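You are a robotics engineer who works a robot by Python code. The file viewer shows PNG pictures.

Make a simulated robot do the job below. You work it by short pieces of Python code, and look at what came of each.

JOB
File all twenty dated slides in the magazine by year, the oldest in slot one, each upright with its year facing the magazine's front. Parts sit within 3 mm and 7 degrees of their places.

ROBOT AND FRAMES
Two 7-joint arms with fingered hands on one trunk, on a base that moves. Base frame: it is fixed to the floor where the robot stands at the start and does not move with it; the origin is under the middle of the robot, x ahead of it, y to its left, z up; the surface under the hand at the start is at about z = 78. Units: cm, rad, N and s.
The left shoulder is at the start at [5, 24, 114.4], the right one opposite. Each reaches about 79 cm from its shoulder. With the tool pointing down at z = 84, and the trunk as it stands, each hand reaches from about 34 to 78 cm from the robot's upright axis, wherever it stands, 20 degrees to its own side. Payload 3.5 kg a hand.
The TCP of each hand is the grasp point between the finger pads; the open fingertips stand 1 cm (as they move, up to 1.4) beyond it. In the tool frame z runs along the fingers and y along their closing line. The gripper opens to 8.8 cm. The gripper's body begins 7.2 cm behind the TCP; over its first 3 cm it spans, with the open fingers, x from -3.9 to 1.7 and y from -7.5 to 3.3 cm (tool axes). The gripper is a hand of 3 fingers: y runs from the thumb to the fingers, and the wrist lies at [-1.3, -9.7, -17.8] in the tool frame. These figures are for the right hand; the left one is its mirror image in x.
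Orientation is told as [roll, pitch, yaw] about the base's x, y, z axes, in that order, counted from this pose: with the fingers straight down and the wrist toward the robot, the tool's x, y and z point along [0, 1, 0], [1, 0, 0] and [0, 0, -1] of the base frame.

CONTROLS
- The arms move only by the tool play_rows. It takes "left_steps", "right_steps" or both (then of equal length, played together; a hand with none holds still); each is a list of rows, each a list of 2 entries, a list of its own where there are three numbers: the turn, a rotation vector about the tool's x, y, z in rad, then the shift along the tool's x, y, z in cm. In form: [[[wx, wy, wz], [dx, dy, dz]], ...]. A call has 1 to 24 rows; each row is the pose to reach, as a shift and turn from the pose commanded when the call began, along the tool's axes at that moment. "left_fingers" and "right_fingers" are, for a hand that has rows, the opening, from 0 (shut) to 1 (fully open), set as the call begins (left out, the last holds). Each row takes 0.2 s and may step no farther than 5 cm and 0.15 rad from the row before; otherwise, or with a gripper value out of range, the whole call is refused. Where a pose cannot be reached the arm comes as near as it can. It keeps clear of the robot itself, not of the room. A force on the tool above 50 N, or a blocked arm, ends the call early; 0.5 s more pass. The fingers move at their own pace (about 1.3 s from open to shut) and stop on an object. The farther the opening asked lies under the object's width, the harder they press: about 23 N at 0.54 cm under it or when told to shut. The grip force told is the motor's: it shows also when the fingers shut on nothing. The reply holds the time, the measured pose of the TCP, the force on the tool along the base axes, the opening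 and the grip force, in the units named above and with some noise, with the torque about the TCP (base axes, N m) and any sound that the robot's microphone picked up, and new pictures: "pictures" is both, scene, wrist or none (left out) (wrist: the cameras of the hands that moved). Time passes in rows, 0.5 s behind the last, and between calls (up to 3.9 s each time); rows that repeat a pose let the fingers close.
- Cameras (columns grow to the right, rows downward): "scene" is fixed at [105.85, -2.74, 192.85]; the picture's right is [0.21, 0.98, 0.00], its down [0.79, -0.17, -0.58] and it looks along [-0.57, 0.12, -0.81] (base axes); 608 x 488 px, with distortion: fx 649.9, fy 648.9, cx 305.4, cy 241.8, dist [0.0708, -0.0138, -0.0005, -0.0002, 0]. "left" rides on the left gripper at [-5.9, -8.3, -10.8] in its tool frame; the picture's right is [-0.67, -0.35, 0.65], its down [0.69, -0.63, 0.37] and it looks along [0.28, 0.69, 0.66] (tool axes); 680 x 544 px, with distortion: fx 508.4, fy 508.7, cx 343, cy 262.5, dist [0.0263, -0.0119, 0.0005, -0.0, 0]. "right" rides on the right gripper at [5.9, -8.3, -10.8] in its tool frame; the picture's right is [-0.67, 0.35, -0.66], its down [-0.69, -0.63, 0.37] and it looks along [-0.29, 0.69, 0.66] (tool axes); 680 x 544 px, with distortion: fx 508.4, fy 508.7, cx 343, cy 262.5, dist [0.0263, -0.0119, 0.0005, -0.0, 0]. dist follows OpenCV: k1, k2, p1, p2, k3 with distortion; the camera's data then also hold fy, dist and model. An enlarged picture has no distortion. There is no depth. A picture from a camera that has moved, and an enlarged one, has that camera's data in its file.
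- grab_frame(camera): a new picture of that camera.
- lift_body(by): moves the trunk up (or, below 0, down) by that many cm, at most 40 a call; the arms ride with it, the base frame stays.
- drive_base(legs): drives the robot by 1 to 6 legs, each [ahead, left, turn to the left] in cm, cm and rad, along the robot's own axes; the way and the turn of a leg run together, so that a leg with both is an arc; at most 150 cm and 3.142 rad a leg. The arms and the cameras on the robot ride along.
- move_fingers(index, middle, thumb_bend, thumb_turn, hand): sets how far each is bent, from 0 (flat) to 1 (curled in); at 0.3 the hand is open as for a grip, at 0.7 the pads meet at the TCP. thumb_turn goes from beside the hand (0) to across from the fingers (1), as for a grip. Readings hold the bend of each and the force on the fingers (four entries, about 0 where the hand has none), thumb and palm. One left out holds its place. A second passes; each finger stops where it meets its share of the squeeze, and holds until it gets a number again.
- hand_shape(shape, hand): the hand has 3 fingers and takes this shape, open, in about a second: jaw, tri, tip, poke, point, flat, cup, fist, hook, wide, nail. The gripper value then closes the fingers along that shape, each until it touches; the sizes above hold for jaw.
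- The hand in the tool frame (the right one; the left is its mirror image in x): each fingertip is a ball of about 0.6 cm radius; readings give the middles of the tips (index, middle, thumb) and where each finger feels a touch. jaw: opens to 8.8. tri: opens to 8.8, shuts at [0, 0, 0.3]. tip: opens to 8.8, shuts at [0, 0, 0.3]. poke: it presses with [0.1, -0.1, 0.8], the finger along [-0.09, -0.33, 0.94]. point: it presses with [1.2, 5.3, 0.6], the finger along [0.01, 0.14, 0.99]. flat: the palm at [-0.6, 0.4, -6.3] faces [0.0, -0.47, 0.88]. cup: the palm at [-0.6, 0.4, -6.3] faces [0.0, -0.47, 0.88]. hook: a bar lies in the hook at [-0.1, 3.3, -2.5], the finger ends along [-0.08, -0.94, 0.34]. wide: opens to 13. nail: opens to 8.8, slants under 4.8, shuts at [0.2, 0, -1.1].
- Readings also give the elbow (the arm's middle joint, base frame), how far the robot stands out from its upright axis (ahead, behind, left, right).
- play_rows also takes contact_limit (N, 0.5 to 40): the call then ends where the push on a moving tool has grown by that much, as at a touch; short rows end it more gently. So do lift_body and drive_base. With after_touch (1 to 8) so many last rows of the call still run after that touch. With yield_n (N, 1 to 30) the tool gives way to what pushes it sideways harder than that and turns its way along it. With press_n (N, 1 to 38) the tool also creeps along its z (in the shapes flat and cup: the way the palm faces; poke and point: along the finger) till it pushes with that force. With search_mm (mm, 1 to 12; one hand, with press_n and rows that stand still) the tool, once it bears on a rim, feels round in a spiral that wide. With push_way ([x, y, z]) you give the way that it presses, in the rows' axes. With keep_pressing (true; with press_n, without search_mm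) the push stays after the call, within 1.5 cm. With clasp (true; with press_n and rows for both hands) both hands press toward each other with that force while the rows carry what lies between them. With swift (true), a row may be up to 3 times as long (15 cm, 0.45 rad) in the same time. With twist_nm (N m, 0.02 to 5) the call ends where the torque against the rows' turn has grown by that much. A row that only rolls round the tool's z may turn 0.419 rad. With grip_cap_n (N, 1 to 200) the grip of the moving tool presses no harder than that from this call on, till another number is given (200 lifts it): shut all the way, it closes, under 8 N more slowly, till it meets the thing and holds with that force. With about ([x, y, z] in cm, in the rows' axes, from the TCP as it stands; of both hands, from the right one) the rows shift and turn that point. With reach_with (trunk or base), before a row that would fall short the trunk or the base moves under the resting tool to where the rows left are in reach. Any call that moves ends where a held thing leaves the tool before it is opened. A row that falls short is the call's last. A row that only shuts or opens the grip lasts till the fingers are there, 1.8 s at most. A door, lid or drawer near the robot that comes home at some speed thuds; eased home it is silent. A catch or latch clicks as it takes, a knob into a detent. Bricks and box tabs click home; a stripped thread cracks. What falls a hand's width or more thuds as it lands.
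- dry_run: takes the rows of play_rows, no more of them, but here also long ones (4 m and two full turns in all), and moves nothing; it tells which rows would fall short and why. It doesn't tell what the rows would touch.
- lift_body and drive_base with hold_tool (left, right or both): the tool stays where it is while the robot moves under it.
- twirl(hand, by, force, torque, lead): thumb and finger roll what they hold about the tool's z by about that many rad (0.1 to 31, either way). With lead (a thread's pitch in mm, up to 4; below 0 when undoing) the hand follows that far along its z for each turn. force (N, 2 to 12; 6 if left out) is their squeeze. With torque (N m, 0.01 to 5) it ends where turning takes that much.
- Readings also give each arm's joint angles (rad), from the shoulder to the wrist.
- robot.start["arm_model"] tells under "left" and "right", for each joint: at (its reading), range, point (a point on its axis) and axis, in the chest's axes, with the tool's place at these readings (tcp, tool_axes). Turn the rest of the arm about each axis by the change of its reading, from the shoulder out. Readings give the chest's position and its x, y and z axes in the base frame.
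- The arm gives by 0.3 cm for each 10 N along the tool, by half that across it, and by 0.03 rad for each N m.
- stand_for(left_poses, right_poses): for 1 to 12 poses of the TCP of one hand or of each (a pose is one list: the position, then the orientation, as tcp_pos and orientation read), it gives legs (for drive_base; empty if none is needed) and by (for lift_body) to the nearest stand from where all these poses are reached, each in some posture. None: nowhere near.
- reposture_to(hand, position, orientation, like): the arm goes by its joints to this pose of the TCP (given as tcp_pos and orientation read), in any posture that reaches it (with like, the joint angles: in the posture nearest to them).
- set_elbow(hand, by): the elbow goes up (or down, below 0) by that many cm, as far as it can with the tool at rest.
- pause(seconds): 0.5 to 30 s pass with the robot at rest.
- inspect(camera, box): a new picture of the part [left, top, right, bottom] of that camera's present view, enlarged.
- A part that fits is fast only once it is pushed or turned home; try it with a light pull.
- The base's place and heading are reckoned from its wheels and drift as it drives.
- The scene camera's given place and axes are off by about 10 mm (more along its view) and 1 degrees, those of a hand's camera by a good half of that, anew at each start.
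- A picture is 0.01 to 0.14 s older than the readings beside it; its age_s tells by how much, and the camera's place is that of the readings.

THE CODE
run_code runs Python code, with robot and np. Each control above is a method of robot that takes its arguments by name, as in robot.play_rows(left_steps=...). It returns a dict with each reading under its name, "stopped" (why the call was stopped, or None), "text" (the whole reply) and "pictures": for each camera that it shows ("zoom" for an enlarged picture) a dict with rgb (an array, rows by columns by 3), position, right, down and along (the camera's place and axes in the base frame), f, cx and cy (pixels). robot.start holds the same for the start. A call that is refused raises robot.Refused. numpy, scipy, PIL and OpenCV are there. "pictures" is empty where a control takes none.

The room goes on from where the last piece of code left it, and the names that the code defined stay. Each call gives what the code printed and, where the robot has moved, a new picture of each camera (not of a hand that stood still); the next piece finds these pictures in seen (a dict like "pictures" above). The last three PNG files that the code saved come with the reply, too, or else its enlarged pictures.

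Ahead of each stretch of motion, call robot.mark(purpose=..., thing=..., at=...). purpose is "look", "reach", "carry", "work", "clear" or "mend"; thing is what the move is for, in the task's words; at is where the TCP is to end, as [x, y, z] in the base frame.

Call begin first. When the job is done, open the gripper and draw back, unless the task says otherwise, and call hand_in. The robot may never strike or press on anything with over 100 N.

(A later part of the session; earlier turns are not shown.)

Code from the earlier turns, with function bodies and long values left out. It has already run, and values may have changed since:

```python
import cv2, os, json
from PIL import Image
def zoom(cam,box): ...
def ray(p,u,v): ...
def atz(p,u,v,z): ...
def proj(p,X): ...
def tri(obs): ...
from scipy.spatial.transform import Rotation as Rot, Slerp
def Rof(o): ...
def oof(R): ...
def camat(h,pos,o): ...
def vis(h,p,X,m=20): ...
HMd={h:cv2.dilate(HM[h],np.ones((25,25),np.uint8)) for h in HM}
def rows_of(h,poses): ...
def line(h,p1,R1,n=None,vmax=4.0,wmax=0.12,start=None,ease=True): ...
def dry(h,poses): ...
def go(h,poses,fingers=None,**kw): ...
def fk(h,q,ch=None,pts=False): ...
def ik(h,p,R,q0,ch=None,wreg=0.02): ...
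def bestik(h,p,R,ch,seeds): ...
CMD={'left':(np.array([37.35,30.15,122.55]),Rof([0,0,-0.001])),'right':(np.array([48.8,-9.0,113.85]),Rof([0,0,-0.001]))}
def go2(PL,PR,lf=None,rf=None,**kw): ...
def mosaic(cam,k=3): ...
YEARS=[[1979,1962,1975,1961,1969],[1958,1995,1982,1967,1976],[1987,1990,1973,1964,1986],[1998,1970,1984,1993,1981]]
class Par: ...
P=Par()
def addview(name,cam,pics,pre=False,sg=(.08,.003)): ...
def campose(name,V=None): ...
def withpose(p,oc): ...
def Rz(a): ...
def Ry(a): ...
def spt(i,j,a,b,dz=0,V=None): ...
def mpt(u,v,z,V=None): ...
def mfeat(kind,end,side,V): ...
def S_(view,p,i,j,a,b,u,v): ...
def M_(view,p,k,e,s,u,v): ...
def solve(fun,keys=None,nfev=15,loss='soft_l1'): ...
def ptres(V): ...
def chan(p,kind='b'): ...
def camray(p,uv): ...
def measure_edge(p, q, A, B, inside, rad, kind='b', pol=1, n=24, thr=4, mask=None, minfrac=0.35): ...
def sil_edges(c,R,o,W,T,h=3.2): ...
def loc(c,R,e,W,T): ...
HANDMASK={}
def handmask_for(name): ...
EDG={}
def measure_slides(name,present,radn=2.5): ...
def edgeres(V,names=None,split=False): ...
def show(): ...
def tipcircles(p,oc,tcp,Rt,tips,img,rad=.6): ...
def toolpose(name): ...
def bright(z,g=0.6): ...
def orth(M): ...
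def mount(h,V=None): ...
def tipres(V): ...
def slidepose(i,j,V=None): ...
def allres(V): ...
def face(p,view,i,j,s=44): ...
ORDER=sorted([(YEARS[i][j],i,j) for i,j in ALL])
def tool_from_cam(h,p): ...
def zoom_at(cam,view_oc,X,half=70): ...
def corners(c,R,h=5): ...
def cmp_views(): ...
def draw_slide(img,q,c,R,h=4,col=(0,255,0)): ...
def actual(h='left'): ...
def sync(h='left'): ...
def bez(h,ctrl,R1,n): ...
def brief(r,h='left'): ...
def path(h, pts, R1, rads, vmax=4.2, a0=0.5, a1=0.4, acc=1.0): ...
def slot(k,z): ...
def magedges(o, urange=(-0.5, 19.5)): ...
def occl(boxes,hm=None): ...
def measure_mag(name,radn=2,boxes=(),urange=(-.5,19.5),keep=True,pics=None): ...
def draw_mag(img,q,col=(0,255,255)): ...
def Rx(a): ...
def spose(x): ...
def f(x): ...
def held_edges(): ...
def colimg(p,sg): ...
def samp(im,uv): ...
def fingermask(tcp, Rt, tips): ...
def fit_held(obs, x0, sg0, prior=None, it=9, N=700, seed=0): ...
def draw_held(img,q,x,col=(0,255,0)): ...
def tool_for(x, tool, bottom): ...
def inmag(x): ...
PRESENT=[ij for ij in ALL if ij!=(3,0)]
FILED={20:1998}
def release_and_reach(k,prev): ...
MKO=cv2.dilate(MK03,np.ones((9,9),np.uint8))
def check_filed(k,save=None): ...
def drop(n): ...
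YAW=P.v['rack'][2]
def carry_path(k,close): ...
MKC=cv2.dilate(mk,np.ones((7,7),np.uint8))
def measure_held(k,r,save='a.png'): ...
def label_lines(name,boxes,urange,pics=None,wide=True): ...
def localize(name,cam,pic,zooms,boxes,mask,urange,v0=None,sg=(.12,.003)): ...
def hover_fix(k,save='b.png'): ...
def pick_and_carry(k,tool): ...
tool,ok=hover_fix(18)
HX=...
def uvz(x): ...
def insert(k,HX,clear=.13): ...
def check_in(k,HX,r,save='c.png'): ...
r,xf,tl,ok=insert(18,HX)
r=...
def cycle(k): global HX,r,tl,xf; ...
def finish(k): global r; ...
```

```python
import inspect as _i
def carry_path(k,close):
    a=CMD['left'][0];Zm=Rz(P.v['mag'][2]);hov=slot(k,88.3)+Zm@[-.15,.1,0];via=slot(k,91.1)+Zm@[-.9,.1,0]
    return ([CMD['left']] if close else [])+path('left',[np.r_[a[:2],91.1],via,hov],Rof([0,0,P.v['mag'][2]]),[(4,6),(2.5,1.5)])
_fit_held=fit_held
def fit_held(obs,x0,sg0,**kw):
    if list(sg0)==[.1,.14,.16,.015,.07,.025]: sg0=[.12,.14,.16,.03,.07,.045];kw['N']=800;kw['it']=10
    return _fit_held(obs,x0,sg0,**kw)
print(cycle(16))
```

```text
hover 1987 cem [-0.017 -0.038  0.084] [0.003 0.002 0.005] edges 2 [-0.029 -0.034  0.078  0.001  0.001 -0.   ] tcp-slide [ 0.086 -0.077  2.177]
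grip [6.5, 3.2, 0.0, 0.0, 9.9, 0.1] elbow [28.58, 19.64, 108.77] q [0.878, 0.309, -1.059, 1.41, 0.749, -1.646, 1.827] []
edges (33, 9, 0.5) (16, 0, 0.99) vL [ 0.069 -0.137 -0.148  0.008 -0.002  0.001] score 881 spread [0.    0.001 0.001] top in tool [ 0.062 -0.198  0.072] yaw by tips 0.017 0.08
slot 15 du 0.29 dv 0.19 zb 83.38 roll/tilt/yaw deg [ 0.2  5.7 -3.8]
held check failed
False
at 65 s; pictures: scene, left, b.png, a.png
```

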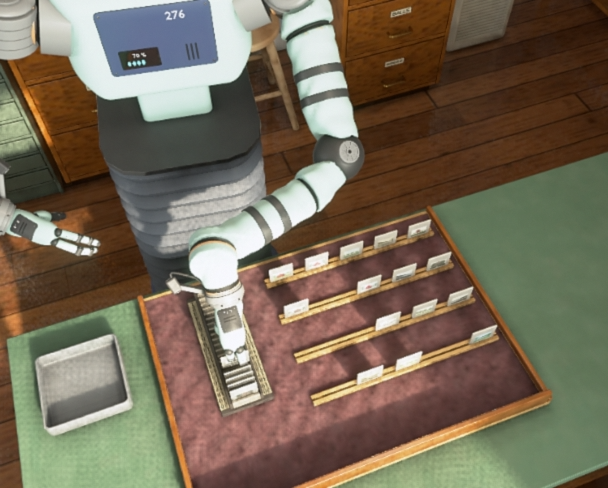

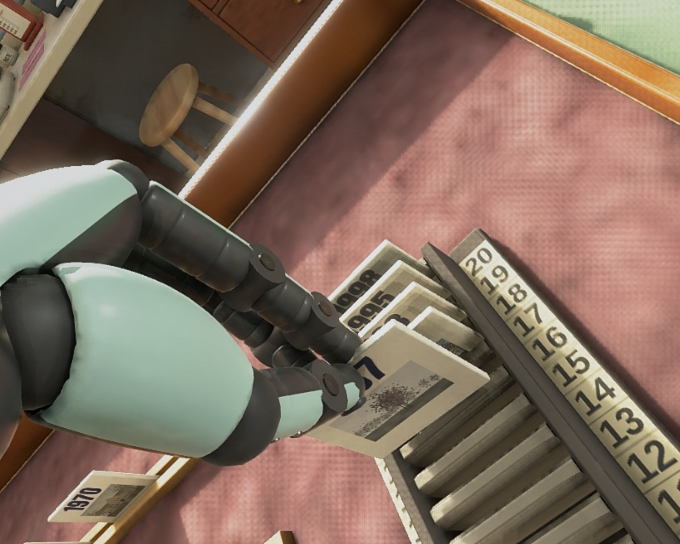

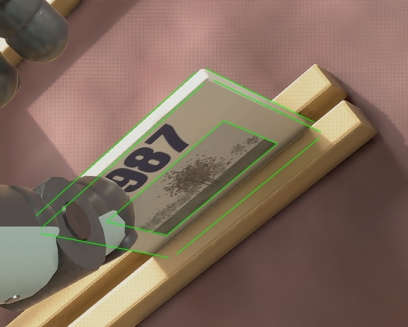

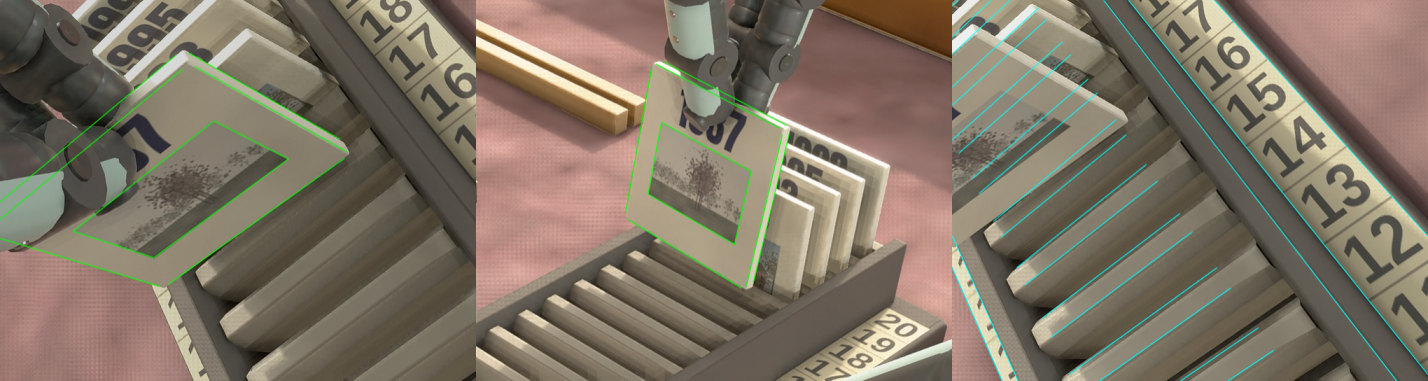

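```python
print(HX[2],r.get('left_touch'))
r,xf,tl,ok=insert(16,HX);print(ok)
if ok:print(finish(16))
```

```text
[[-0.49  0.27  0.37]
 [ 0.9   0.45  0.26]
 [ 0.01 -0.68  0.22]] [[-0.46, -0.11, 0.25], [0.87, 0.09, 0.37], [-0.08, -0.29, 0.23]]
aim bottom z 81.18 force [0.5, 0.2, 0.5] [6.3, 3.4, 0.0, 0.1, 9.8, 0.1]
(29, 11, 0.53) (15, 0, 0.95) rigid: slot 16 du 0.03 dv -0.05 zb 81.05 roll/tilt/yaw deg [-0.3 -0.2  0.2] 
   fit: slot 16 du -0.10 dv -0.10 zb 81.08 roll/tilt/yaw deg [-0.3  1.1 -0.1]
True
t 71.7 None elbow [13.57, 44.77, 120.71] q [0.508, 1.351, -1.049, 1.531, 0.904, -0.538, 1.082] []
SEATED 1987 slot 16 du 0.01 dv -0.04 zb 80.18 roll/tilt/yaw deg [-0.4  0.  -0.6]
True
at 72 s; pictures: scene, left, c.png, d.png
```

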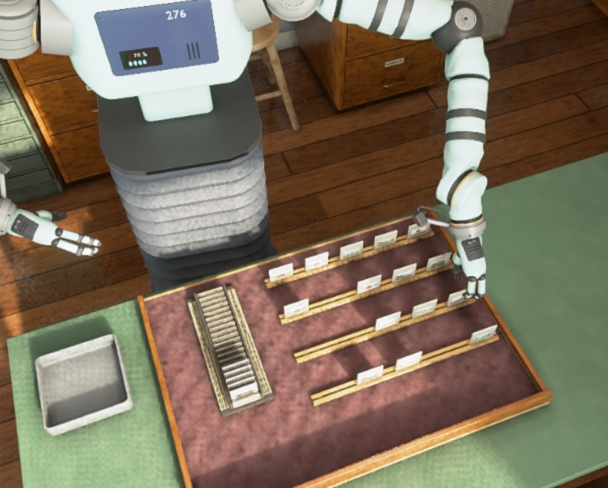

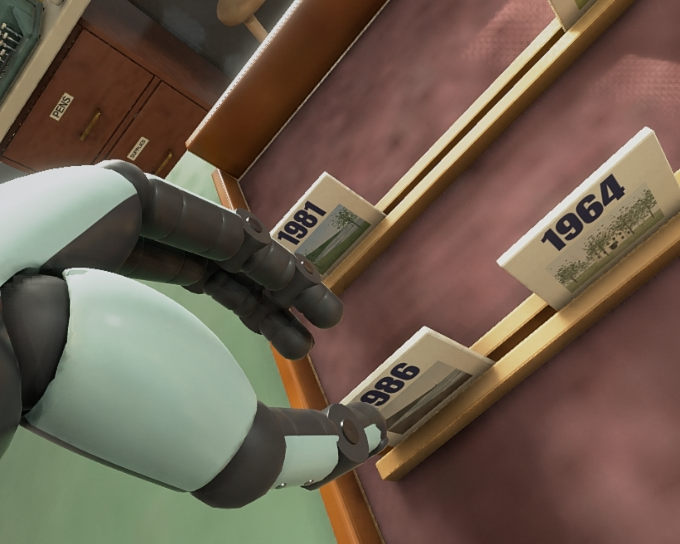

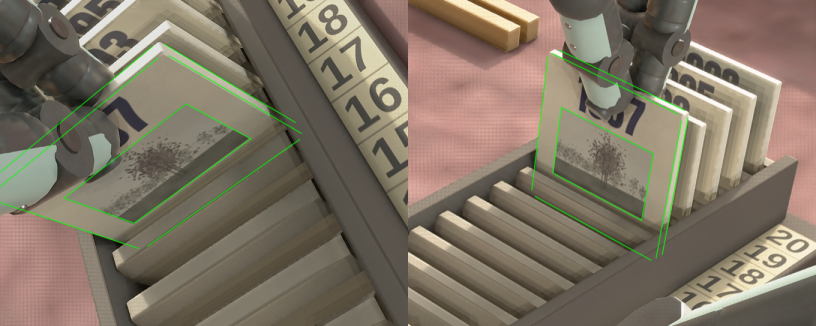

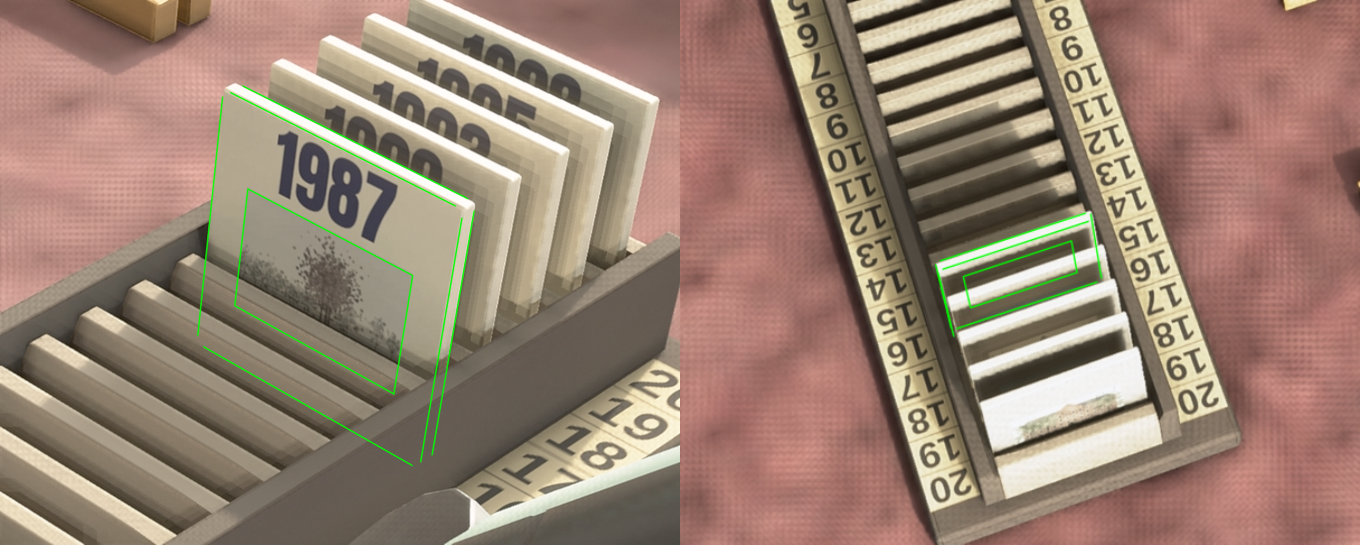

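```python
def pick_and_carry(k,tool):
    yr,i,j=ORDER[k-1];c,Rs=slidepose(i,j);CMD['left']=tool;g=c+Rs@[.0,0,-.2];Rg=Rof([0,0,P.v['rack'][2]])
    robot.mark(purpose='reach',thing=f'slide {yr}',at=g.tolist())
    r=go('left',line('left',g,Rg,n=3))
    if r['stopped']:return r
    tl,ok=hover_fix(k);d=Rs.T@(tl[0]-c)
    if not ok or d[2]>.06 or d[2]<-.5 or abs(d[0])>.35: print('grasp pose off',d);return None
    return close_and_carry(k)
def close_and_carry(k):
    yr,i,j=ORDER[k-1];sync();Pp=carry_path(k,True);t=dry('left',Pp)
    if 'every row' not in t: print(t);return None
    robot.mark(purpose='carry',thing=f'slide {yr} to slot {k}',at=slot(k,86.4).tolist())
    r=go('left',Pp,fingers=0.0,grip_cap_n=10);PRESENT.remove((i,j));return r
def cycle(k):
    global r
    tool,ok=hover_fix(k)
    if not ok:print('hover check failed');return False
    r=pick_and_carry(k,tool)
    return after_carry(k)
def after_carry(k):
    global r,HX,xf,tl
    if r is None or r['stopped']:print('pick stopped');return False
    print('grip',r['left_finger forces'],'elbow',r['left_elbow'],'q',r['left_joint angles'],[l for l in r['text'].split('\n') if 'sound' in l or 'reach' in l or 'hear' in l])
    if min(r['left_finger forces'][0],r['left_finger forces'][1],r['left_finger forces'][4])<1:print('weak grip');return False
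    HX=measure_held(k,r);x,(a,Rt),tips=HX;t=Rt.T@(x[:3]-a);b,e=uvz(x)
    if not(abs(t[0])<.5 and abs(t[1])<.45 and -.55<t[2]<.13 and np.abs(e).max()<8 and abs(b[0]-(k-1)*1.202)<1.1):print('held check failed');return False
    r,xf,tl,ok=insert(k,HX)
    if not ok:print('insert check failed');return False
    return finish(k)
print(cycle(15))
```

```text
hover 1986 cem [-0.156 -0.153  0.02 ] [0.001 0.001 0.002] edges 6 [-0.108 -0.1   -0.087 -0.001  0.     0.001] tcp-slide [0.004 0.021 1.875]
hover 1986 cem [-0.123 -0.121  0.07 ] [0.005 0.004 0.006] edges 7 [-0.097 -0.082  0.008 -0.001  0.002  0.   ] tcp-slide [ 0.079 -0.011 -0.13 ]
grip [6.7, 2.3, 0.1, 0.0, 8.6, 0.1] elbow [29.38, 20.46, 110.14] q [0.929, 0.346, -1.155, 1.468, 0.81, -1.667, 1.937] []
edges (31, 8, 0.75) (16, 0, 0.6) vL [ 0.048 -0.069 -0.187  0.007 -0.001  0.002] score 896 spread [0.    0.002 0.001] top in tool [ 0.058 -0.216 -0.162] yaw by tips -0.028 0.068
slot 14 du 0.15 dv -0.13 zb 84.00 roll/tilt/yaw deg [ 0.1  7.  -4.5]
aim bottom z 81.38 force [-0.5, 0.0, 0.5] [6.4, 2.2, 0.1, 0.0, 8.8, 0.0]
(31, 12, 0.65) (15, 0, 0.9) rigid: slot 15 du -0.07 dv -0.04 zb 81.33 roll/tilt/yaw deg [ 0.1  0.  -0.1] 
   fit: slot 15 du -0.09 dv -0.07 zb 81.28 roll/tilt/yaw deg [ 0.   0.2 -0.7]
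t 84.3 None elbow [24.53, 36.83, 116.39] q [0.848, 0.96, -1.182, 1.306, 0.923, -0.829, 1.255] []
SEATED 1986 slot 15 du 0.00 dv -0.01 zb 80.19 roll/tilt/yaw deg [-0.4 -0.3 -0.3]
True
at 84 s; pictures: scene, left, a.png, c.png, d.png
```

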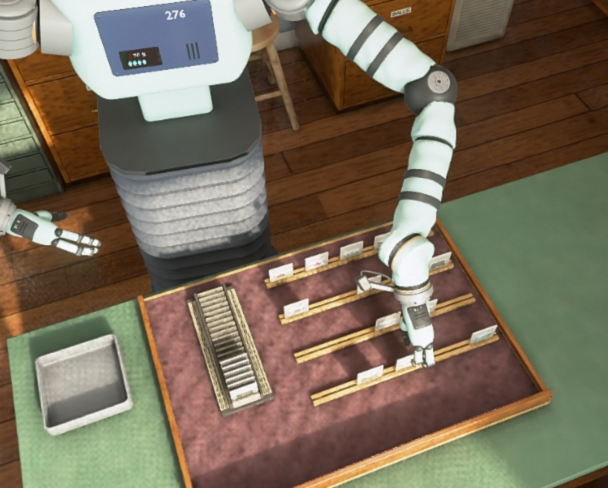

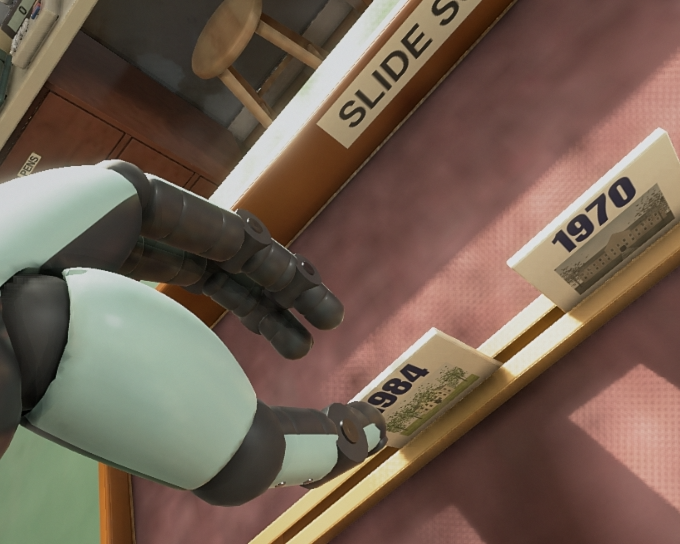

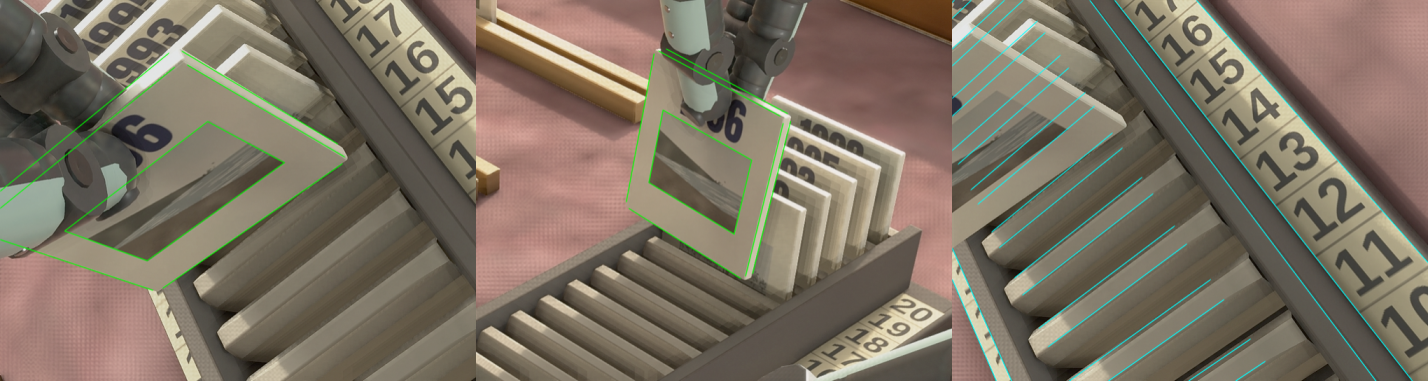

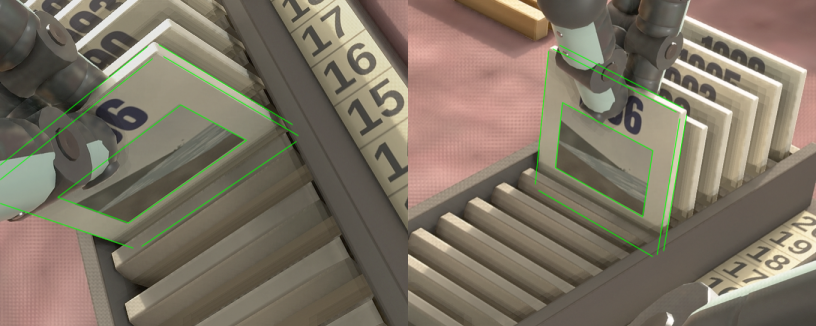

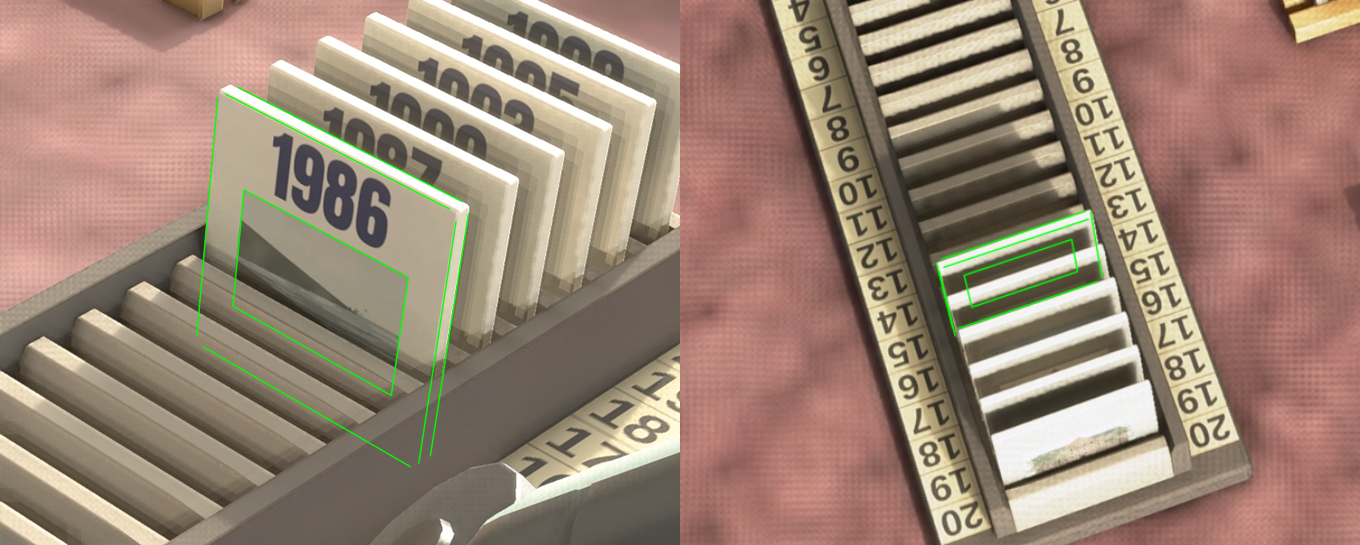

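```python
def carry_path(k,close):
    a=CMD['left'][0];Zm=Rz(P.v['mag'][2]);hov=slot(k,88.2)+Zm@[-.05,.12,0];via=slot(k,91.1)+Zm@[-.85,.12,0]
    return ([CMD['left']] if close else [])+path('left',[np.r_[a[:2],91.1],via,hov],Rof([0,-.05,P.v['mag'][2]]),[(4,6),(2.5,1.5)])
def fit_held(obs,x0,sg0,**kw):
    if list(sg0)==[.1,.14,.16,.015,.07,.025]:
        x0=np.array(x0);x0[4]+=.07;x0[5]=.5*x0[5]+.5*YAW+.02;sg0=[.12,.14,.16,.03,.06,.055];kw['N']=900;kw['it']=10
    return _fit_held(obs,x0,sg0,**kw)
print(cycle(14))
```

```text
hover 1984 cem [-0.174 -0.01   0.011] [0.    0.001 0.   ] edges 3 [-0.189 -0.005  0.004 -0.001  0.     0.001] tcp-slide [0.11  0.173 2.051]
hover 1984 cem [-0.073  0.002 -0.028] [0.    0.002 0.001] edges 3 [-0.088  0.012 -0.033 -0.001 -0.     0.   ] tcp-slide [-0.071 -0.159 -0.222]
grip [0.0, 0.0, 0.0, 0.0, 0.0, 0.0] elbow [29.89, 20.82, 110.83] q [0.96, 0.375, -1.271, 1.515, 0.784, -1.662, 2.047] ['heard: thud']
weak grip
False
at 90 s; pictures: scene, left, b.png
```

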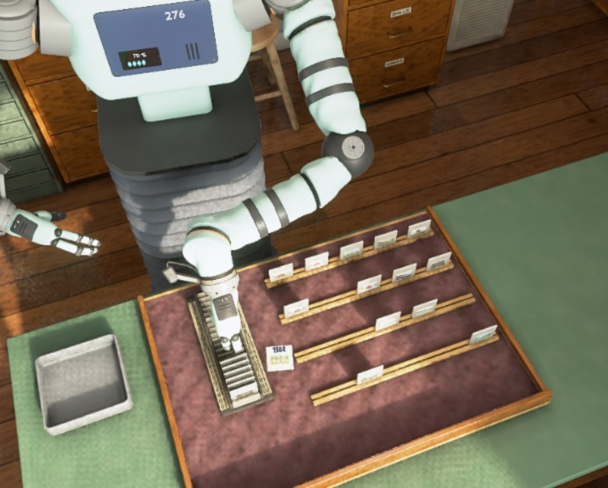

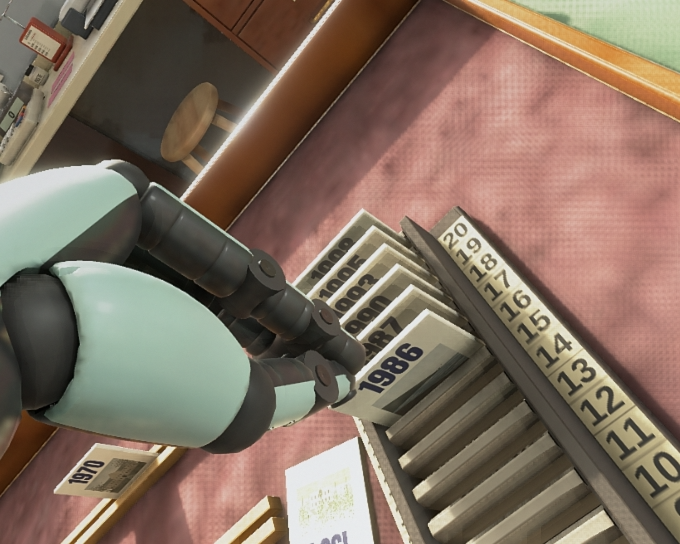

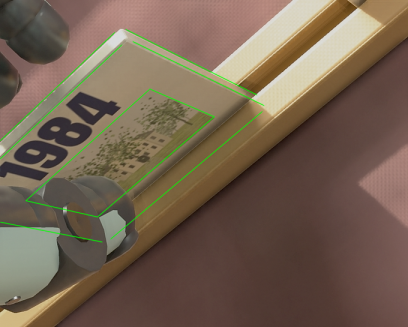

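```python
print(r['text'])
zs_=zoom('scene',[235,325,325,397]);Image.fromarray(zs_['rgb']).save('a.png')
pr=robot.grab_frame(camera='right')['pictures']['right']
zr=zoom('right',[290,110,440,230]);Image.fromarray(zr['rgb']).save('b.png')
zl=zoom('left',[220,400,400,544]);Image.fromarray(zl['rgb']).save('c.png')
```

```text
t: 90.2
left_tcp_pos: [50.66, -5.34, 88.07]
left_orientation: [0.005, -0.05, 0.137]
left_contact_force: [-0.8, -0.2, -0.2]
left_ft_torque: [0.01, 0.02, 0.02]
left_gripper_width: 0.01
left_gripper_force: 9.6
left_shape: jaw
left_bend: [0.71, 0.71, 0.7, 1.0]
left_finger forces: [0.0, 0.0, 0.0, 0.0, 0.0, 0.0]
left_fingertips: [[-0.53, 0.02, 0.3], [0.86, 0.15, 0.37], [0.02, -0.35, 0.2]]
left_joint angles: [0.96, 0.375, -1.271, 1.515, 0.784, -1.662, 2.047]
left_elbow: [29.89, 20.82, 110.83]
right_tcp_pos: [26.77, -28.7, 98.21]
right_orientation: [0.755, -0.004, 0.602]
right_contact_force: [0.0, -0.2, -0.5]
right_ft_torque: [0.0, -0.02, -0.02]
right_gripper_width: 8.77
right_gripper_force: 0.1
right_shape: jaw
right_bend: [0.3, 0.3, 0.3, 0.97]
right_finger forces: [0.0, 0.0, 0.0, 0.0, 0.0, 0.0]
right_fingertips: [[0.5, 4.84, 0.22], [-0.94, 4.97, 0.28], [0.0, -5.0, 0.07]]
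right_joint angles: [1.524, 1.557, -2.398, 2.244, -2.52, -0.386, -1.676]
right_elbow: [16.57, -57.95, 134.19]
left joints allow a turn about the tool's z of: [1.222, -1.222]
trunk travel left (down, up): [-34.5, 11.0]
robot x, y, heading: [1.4, -7.76, 0.006]
stands out: [52.7, 23.9, 34.1, 58.9]
chest position: [-0.33, -7.61, 126.98]
chest axes: [[0.9994, 0.0007, -0.0358], [-0.0006, 1.0, 0.001], [0.0358, -0.001, 0.9994]]
heard: thud
at 90 s; pictures: a.png, b.png, c.png
```

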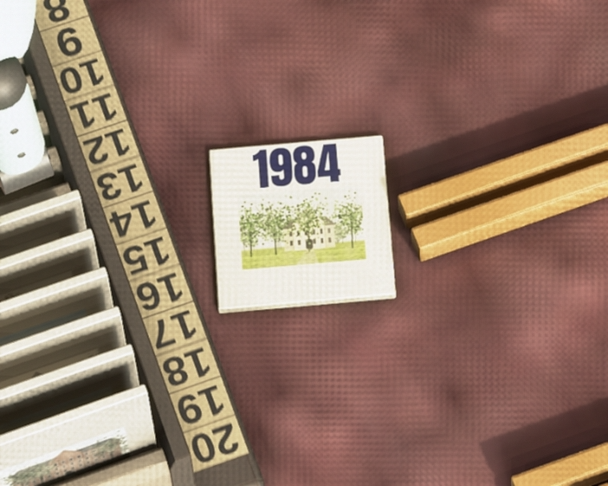

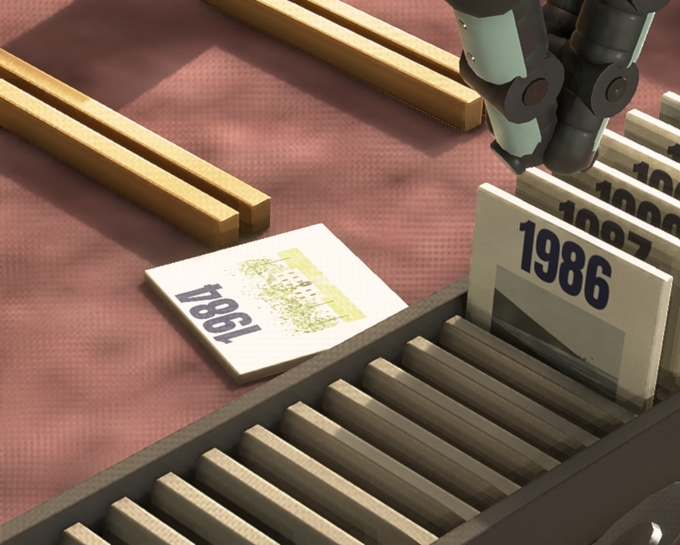

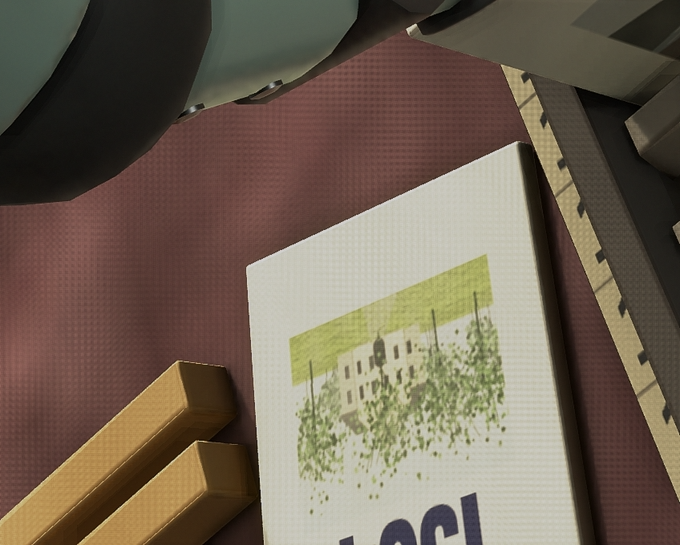

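```python
a,R,p=actual();boxes=[(slot(m,85.2),Rz(YAW)) for m in FILED]
zl2=zoom('left',[380,304,680,544]);print(localize('Lf','left',p,[zl2],boxes,MKC,(6,14.5)),P.v['v_Lf'])
print(localize('Rf','right',pr,[zr],boxes,HMd['right'],(-.5,13.5),P.v['v_R6'],sg=(.08,.003)),P.v['v_Rf'])
qs=withpose(zs_,campose('sc'));qr=withpose(zr,campose('Rf'));ql=withpose(zl,campose('Lf'))
print('TL(y-)',tri([(qs,210,150),(qr,240,376)]));print('TR(y+)',tri([(qs,384,136),(qr,145,271)]))
print('BR(y+)',tri([(qs,396,294),(qr,323,224),(ql,247,268)]));print('BL(y-)',tri([(qs,219,309),(ql,518,143)]))
print('rack end far rail top far corner',tri([(qs,418,246),(qr,270,198),(ql,178,362)]),'near rail near corner',tri([(qs,398,196),(qr,219,218)]))
print('rack end bottom',tri([(qr,270,227),(ql,226,366)]))
for u in (10,11,12,13,14,15,16):print(u,mpt((u-1)*1.202,5.15,80.2))
print([atz(qs,*uv,79.5) for uv in ((210,150),(384,136),(396,294),(219,309))])
addview('Rt','right',[pr]);HANDMASK['Rt']=HMd['right'];P.v['v_Rt']=P.v['v_Rf'].copy();measure_slides('Rt',PRESENT,2)
print({YEARS[i][j]:[np.round(np.mean(m['off']),1).item() for m in EDG['Rt'] if m['ij']==(i,j)] for i,j in PRESENT});drop('Rt')
```

```text
(37, 9, 0.78) [ 0.023 -0.205 -0.133  0.007 -0.002 -0.002]
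(18, 0, 0.72) [ 0.018  0.13  -0.008 -0.001  0.001  0.   ]
TL(y-) (array([48.077,  1.094, 79.408]), [0.038, 0.038])
TR(y+) (array([48.723,  6.068, 79.399]), [0.042, 0.042])
BR(y+) (array([53.626,  5.434, 79.462]), [0.011, 0.102, 0.093])
BL(y-) (array([52.974,  0.516, 79.477]), [0.03, 0.03])
rack end far rail top far corner (array([52.624,  6.297, 80.119]), [0.008, 0.089, 0.091]) near rail near corner (array([50.971,  6.063, 80.112]), [0.011, 0.011])
rack end bottom (array([52.793,  6.526, 79.083]), [0.08, 0.08])
10 [45.16  -1.059 80.2  ]
11 [46.349 -0.884 80.2  ]
12 [47.539 -0.709 80.2  ]
13 [48.728 -0.534 80.2  ]
14 [49.917 -0.359 80.2  ]
15 [51.106 -0.184 80.2  ]
16 [52.295 -0.009 80.2  ]
[array([48.094,  1.119, 79.5  ]), array([48.74,  6.09, 79.5 ]), array([53.633,  5.436, 79.5  ]), array([53.006,  0.491, 79.5  ])]
{1979: [-0.4, -0.7], 1962: [-0.4, -0.8, 0.6], 1975: [-0.4, -0.9, 0.7], 1961: [-0.4, -1.0, 0.7], 1969: [-0.5, -1.1], 1958: [-0.3, -0.4, 0.4], 1982: [-0.3, -0.6, 0.5], 1967: [-0.3, -0.7, 0.5], 1976: [-0.4, -0.8, 0.4], 1973: [-0.4, -0.6, 0.4], 1964: [-0.4, -0.7, 0.4], 1970: [-0.5, -0.4, 0.3], 1981: [-0.5, -0.7, 0.2]}
at 90 s; pictures: 376_zoom.png
```

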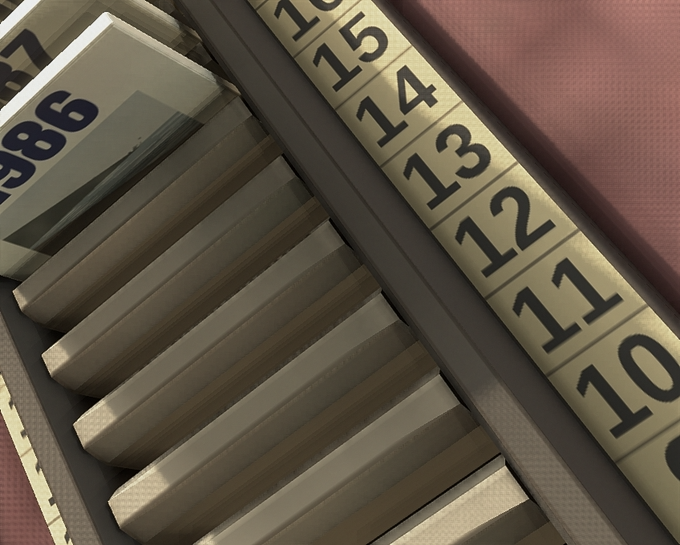

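```python
drop('Lf');drop('Rf')
FC=np.array([50.865,3.28,79.18]);FY=-0.1285
def palmup(inc,yaw):
    z=np.array([np.cos(inc),0,-np.sin(inc)]);y=np.array([-np.sin(inc),0,-np.cos(inc)]);return Rz(yaw)@np.stack([np.cross(y,z),y,z],1)
def spin(h,p1,R1,sense,n,start=None):
    p0,Ra=start or CMD[h];w=Rot.from_matrix(R1@Ra.T).as_rotvec();ang=np.linalg.norm(w);ax=w/ang
    if np.sign(ax@[.7,0,-.7])!=sense: ax=-ax;ang=2*np.pi-ang
    return [(p0+(np.array(p1)-p0)*s,Rot.from_rotvec(ax*ang*s).as_matrix()@Ra) for s in np.arange(1,n+1)/n]
sync();MY=P.v['mag'][2]
Rp=palmup(.17,MY);pp=mpt(13,0,88)
for sense in (1,-1):
    Pp=line('left',mpt(15,0,91),Rof([0,0,MY]),n=2,ease=False);Pp+=spin('left',pp,Rp,sense,12,start=Pp[-1]);Pp+=line('left',mpt(15.5,0,85.4),Rp,n=2,start=Pp[-1],ease=False)
    print(sense,dry('left',Pp))
Pp=line('left',FC+[0,0,8],Rof([0,0,FY]),n=3,ease=False);Pp+=line('left',FC+[0,0,.4],Rof([0,0,FY]),n=3,ease=False,start=Pp[-1]);print(dry('left',Pp))
```

```text
1 every row is in reach
left fingertips at the last pose, as now bent (base frame): [[50.8, -5.1, 85.3], [51.0, -6.5, 85.3], [50.9, -5.7, 85.7]]
-1 left hand would fall short: row 10, 11, 12, 13, 14 (row 10: the arm would meet the robot's body; short by 0.3 cm and 0.227 rad; another posture of the arm reaches the last pose; with reach_with the robot looks for a place from which the rows are in reach)
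left fingertips at the last pose, as now bent (base frame): [[50.8, -5.1, 85.3], [51.0, -6.5, 85.3], [50.9, -5.7, 85.7]]
every row is in reach
left fingertips at the last pose, as now bent (base frame): [[50.9, 2.6, 79.2], [51.2, 3.9, 79.2], [50.7, 3.2, 79.3]]
at 90 s; pictures: scene
```

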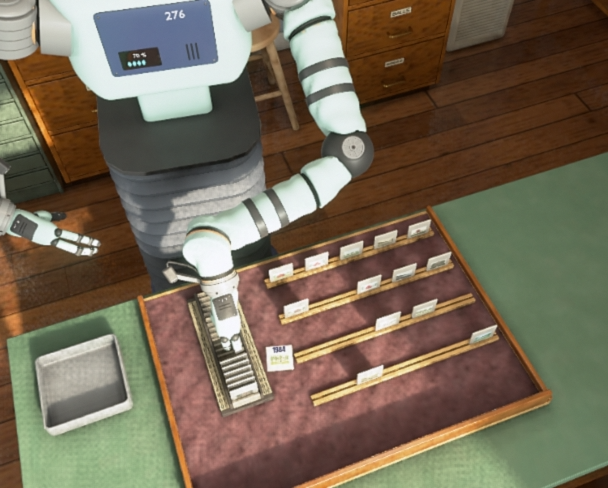

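```python
robot.mark(purpose='mend',thing='fallen slide 1984',at=(FC+[0,0,.6]).tolist())
r=go('left',path('left',[FC+[0,0,9.0],FC+[0,0,6.3]],Rof([0,0,FY]),[(3,2)]))
r=robot.hand_shape(shape='nail',hand='left');print(r['text'])
```

```text
t: 92.7
left_tcp_pos: [50.86, 3.11, 85.43]
left_orientation: [-0.003, -0.003, -0.127]
left_contact_force: [-0.5, -0.1, 0.0]
left_ft_torque: [0.0, -0.04, 0.01]
left_gripper_width: 7.97
left_gripper_force: 0.1
left_shape: nail
left_bend: [0.33, 0.92, 0.33, 0.98]
left_finger forces: [0.0, 0.1, 0.0, 0.1, 0.1, 0.0]
left_fingertips: [[-0.14, 4.49, 0.32], [0.62, -0.35, -3.9], [0.03, -4.7, 0.24]]
left_joint angles: [0.922, 0.668, -1.335, 1.607, 0.728, -1.187, 1.641]
left_elbow: [28.21, 29.3, 113.11]
right_tcp_pos: [26.76, -28.7, 98.21]
right_orientation: [0.755, -0.004, 0.602]
right_contact_force: [-0.3, 0.2, -0.3]
right_ft_torque: [-0.02, 0.0, 0.02]
right_gripper_width: 8.77
right_gripper_force: 0.1
right_shape: jaw
right_bend: [0.3, 0.3, 0.3, 0.97]
right_finger forces: [0.0, 0.1, 0.1, 0.0, 0.0, 0.0]
right_fingertips: [[0.5, 4.84, 0.22], [-0.94, 4.97, 0.28], [0.0, -5.0, 0.07]]
right_joint angles: [1.524, 1.557, -2.4, 2.243, -2.52, -0.387, -1.676]
right_elbow: [16.57, -57.95, 134.19]
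trunk travel left (down, up): [-34.5, 11.0]
robot x, y, heading: [1.4, -7.76, 0.006]
stands out: [54.8, 23.9, 43.1, 58.8]
chest position: [-0.35, -7.57, 126.97]
chest axes: [[0.9994, 0.0007, -0.0357], [-0.0006, 1.0, 0.0008], [0.0357, -0.0007, 0.9994]]
at 93 s; pictures: scene, left
```

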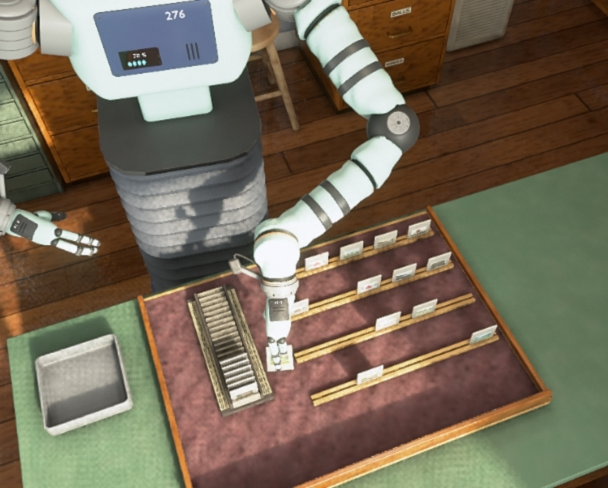

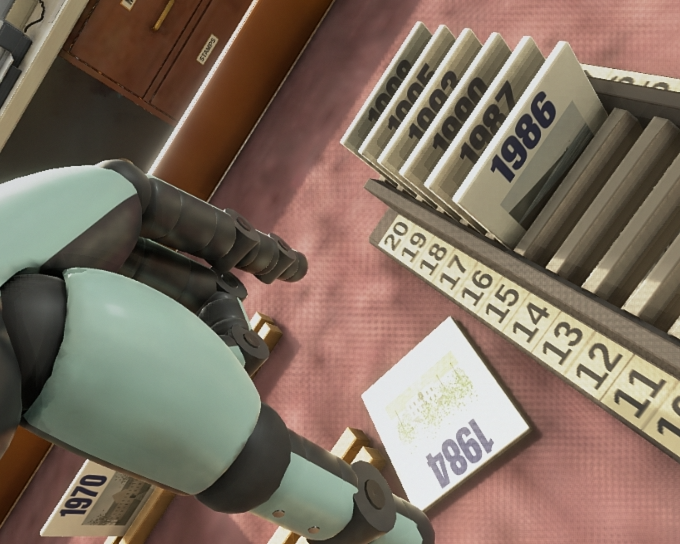

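```python
a,R,p=actual();addview('Ln','left',[p]);q=withpose(p,campose('Ln'))
cs=np.array([atz(q,*uv,79.48) for uv in ((451,317),(529,428),(417,516),(362,397))]);print(cs,cs.mean(0),a);drop('Ln')
d=FC[:2]-cs.mean(0)[:2];CMD['left']=(a+np.r_[d,0],R);print(d)
r=go('left',line('left',FC+Rz(FY)@[.1,0,2.7],Rof([0,0,FY]),n=4),fingers=0.72);brief(r)
zr=zoom('right',[320,110,450,214]);Image.fromarray(bright(zr,.8)).save('a.png')
```

```text
[[52.981  0.562 79.48 ]
 [48.11   1.196 79.48 ]
 [48.677  6.153 79.48 ]
 [53.59   5.524 79.48 ]] [50.839  3.359 79.48 ] [50.968  3.158 85.378]
[ 0.026 -0.079]
{'stopped': None, 't': 96.0, 'tcp_pos': [50.95, 3.15, 81.9], 'orientation': [-0.003, -0.003, -0.127], 'contact_force': [0.3, -0.7, 0.0], 'gripper_width': 6.4, 'gripper_force': 0.1, 'finger forces': [0.1, 0.0, 0.0, 0.0, 0.0, 0.1], 'fingertips': [[0.01, 3.55, 0.06], [0.72, -0.36, -3.94], [-0.04, -3.56, -0.14]], 'elbow': [28.02, 28.39, 111.05]}
   > left joints allow a turn about the tool's z of: [0.698, -1.745]
at 96 s; pictures: scene, left, a.png
```

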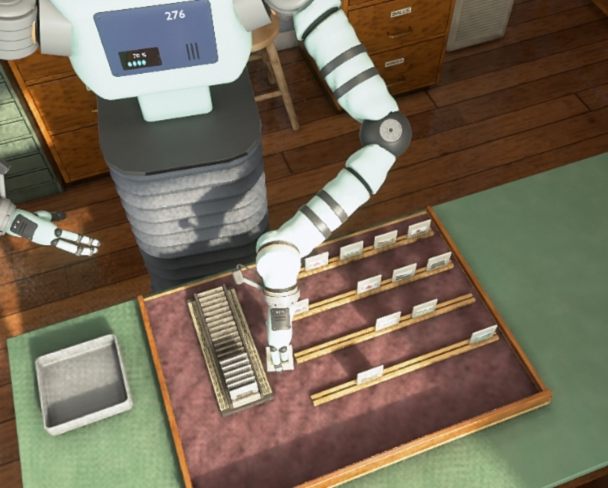

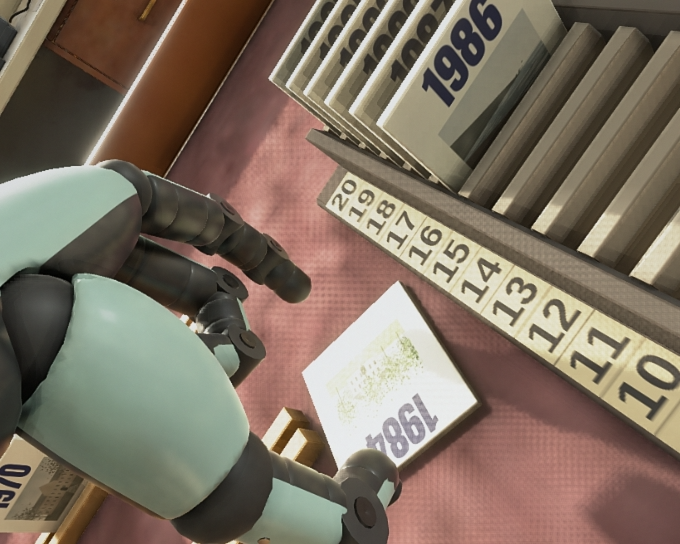

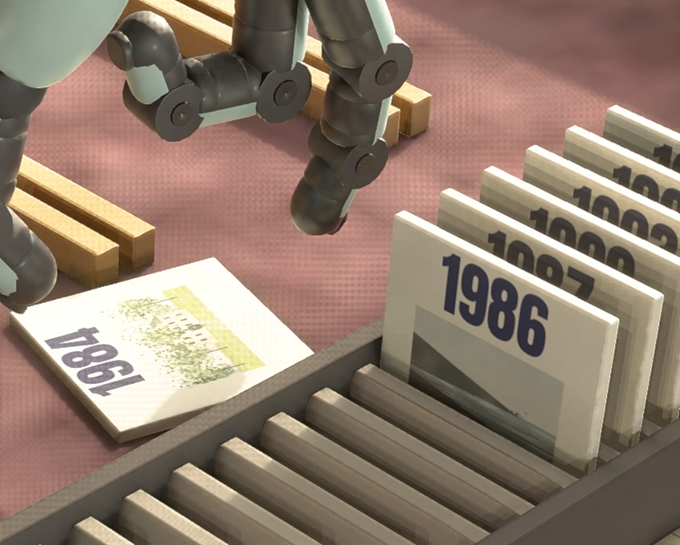

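```python
a,R,p=actual();addview('Ln','left',[p]);q=withpose(p,campose('Ln'))
cs=np.array([atz(q,*uv,79.48) for uv in ((400,281),(479,402),(302,374))]);mid=(cs[1]+cs[2])/2;print(cs,mid,a);drop('Ln')
d=FC[:2]-mid[:2];CMD['left']=(a+np.r_[d,0],R)
r=go('left',line('left',FC+[0,0,.95],Rof([0,0,FY]),n=3),contact_limit=2.5);brief(r)
r=go('left',[CMD['left']]*3,press_n=3);brief(r);print(r.get('left_touch'),r.get('left_mean force'))
```

```text
[[52.962  0.586 79.48 ]
 [48.01   1.214 79.48 ]
 [53.627  5.664 79.48 ]] [50.818  3.439 79.48 ] [50.746  3.344 81.978]
{'stopped': None, 't': 97.1, 'tcp_pos': [51.03, 3.26, 80.13], 'orientation': [-0.001, 0.0, -0.134], 'contact_force': [0.5, 0.5, 0.3], 'gripper_width': 6.35, 'gripper_force': 0.1, 'finger forces': [0.0, 0.0, 0.1, 0.0, 0.1, 0.0], 'fingertips': [[-0.06, 3.82, -0.25], [0.78, -0.33, -3.91], [0.0, -3.85, -0.16]], 'elbow': [27.5, 27.77, 110.57]}
   > left joints allow a turn about the tool's z of: [0.698, -1.745]
{'stopped': None, 't': 98.2, 'tcp_pos': [50.84, 3.28, 79.78], 'orientation': [-0.003, 0.0, -0.134], 'contact_force': [1.1, -0.5, 0.0], 'gripper_width': 6.35, 'gripper_force': 0.0, 'finger forces': [0.0, 0.0, 0.1, 0.0, 0.1, 0.0], 'fingertips': [[-0.06, 3.82, -0.25], [0.78, -0.33, -3.91], [0.0, -3.85, -0.16]], 'elbow': [27.04, 27.44, 110.76]}
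   > left joints allow a turn about the tool's z of: [1.745, -1.745]
None [-0.08, 0.24, 0.01]
at 98 s; pictures: scene, left
```

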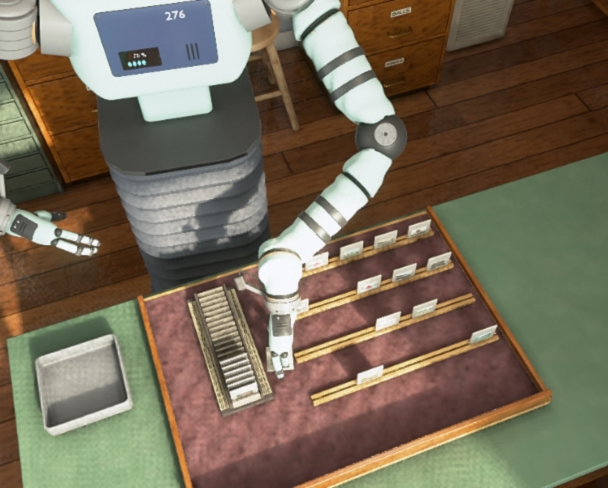

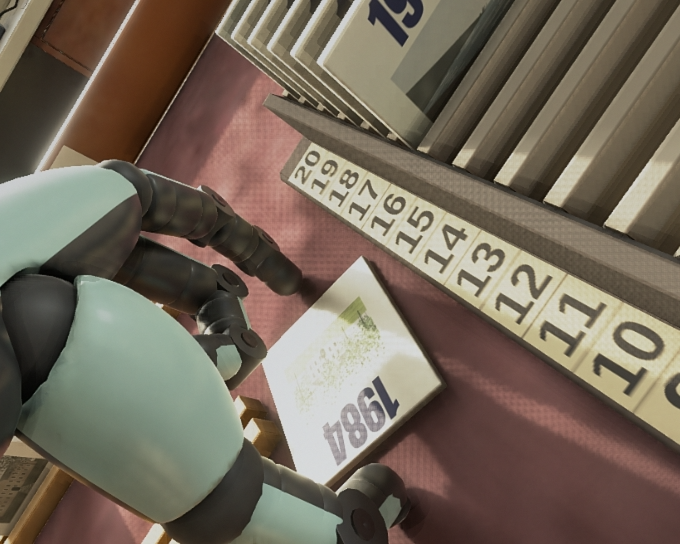

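```python
r=go('left',[CMD['left']]*4,press_n=3);brief(r);print(r.get('left_touch'),r.get('left_mean force'))
if r['left_contact_force'][2]>1.2 or (r.get('left_mean force') or [0,0,0])[2]>1.2:
    r=go('left',[CMD['left']]*8,fingers=0.0,grip_cap_n=5,press_n=3);brief(r);print(r.get('left_touch'),r.get('left_mean force'))
zr=zoom('right',[300,120,430,224]);Image.fromarray(bright(zr,.8)).save('a.png')
```

```text
{'stopped': None, 't': 99.1, 'tcp_pos': [51.02, 3.22, 79.7], 'orientation': [-0.003, 0.002, -0.134], 'contact_force': [-0.8, -1.0, 3.3], 'gripper_width': 6.32, 'gripper_force': 0.0, 'finger forces': [0.9, 0.0, 0.1, 0.0, 2.9, 0.0], 'fingertips': [[-0.06, 3.82, -0.25], [0.78, -0.33, -3.91], [0.0, -3.85, -0.16]], 'elbow': [27.53, 27.71, 110.67]}
   > left joints allow a turn about the tool's z of: [1.745, -1.745]
[[-0.08, 3.94, 0.51], None, [0.42, -3.83, 0.47]] [0.3, 0.08, 2.11]
{'stopped': None, 't': 101.2, 'tcp_pos': [51.0, 3.32, 79.61], 'orientation': [-0.003, 0.0, -0.134], 'contact_force': [0.0, 0.4, 0.4], 'gripper_width': 1.19, 'gripper_force': 0.0, 'finger forces': [0.1, 0.0, 0.1, 0.1, 0.0, 0.0], 'fingertips': [[-0.29, 0.9, -0.98], [0.78, -0.33, -3.91], [-0.19, -1.46, -1.15]], 'elbow': [27.05, 27.93, 110.27]}
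   > left joints allow a turn about the tool's z of: [1.745, -1.745]
None [-0.15, -0.15, 0.07]
at 101 s; pictures: scene, left, a.png
```

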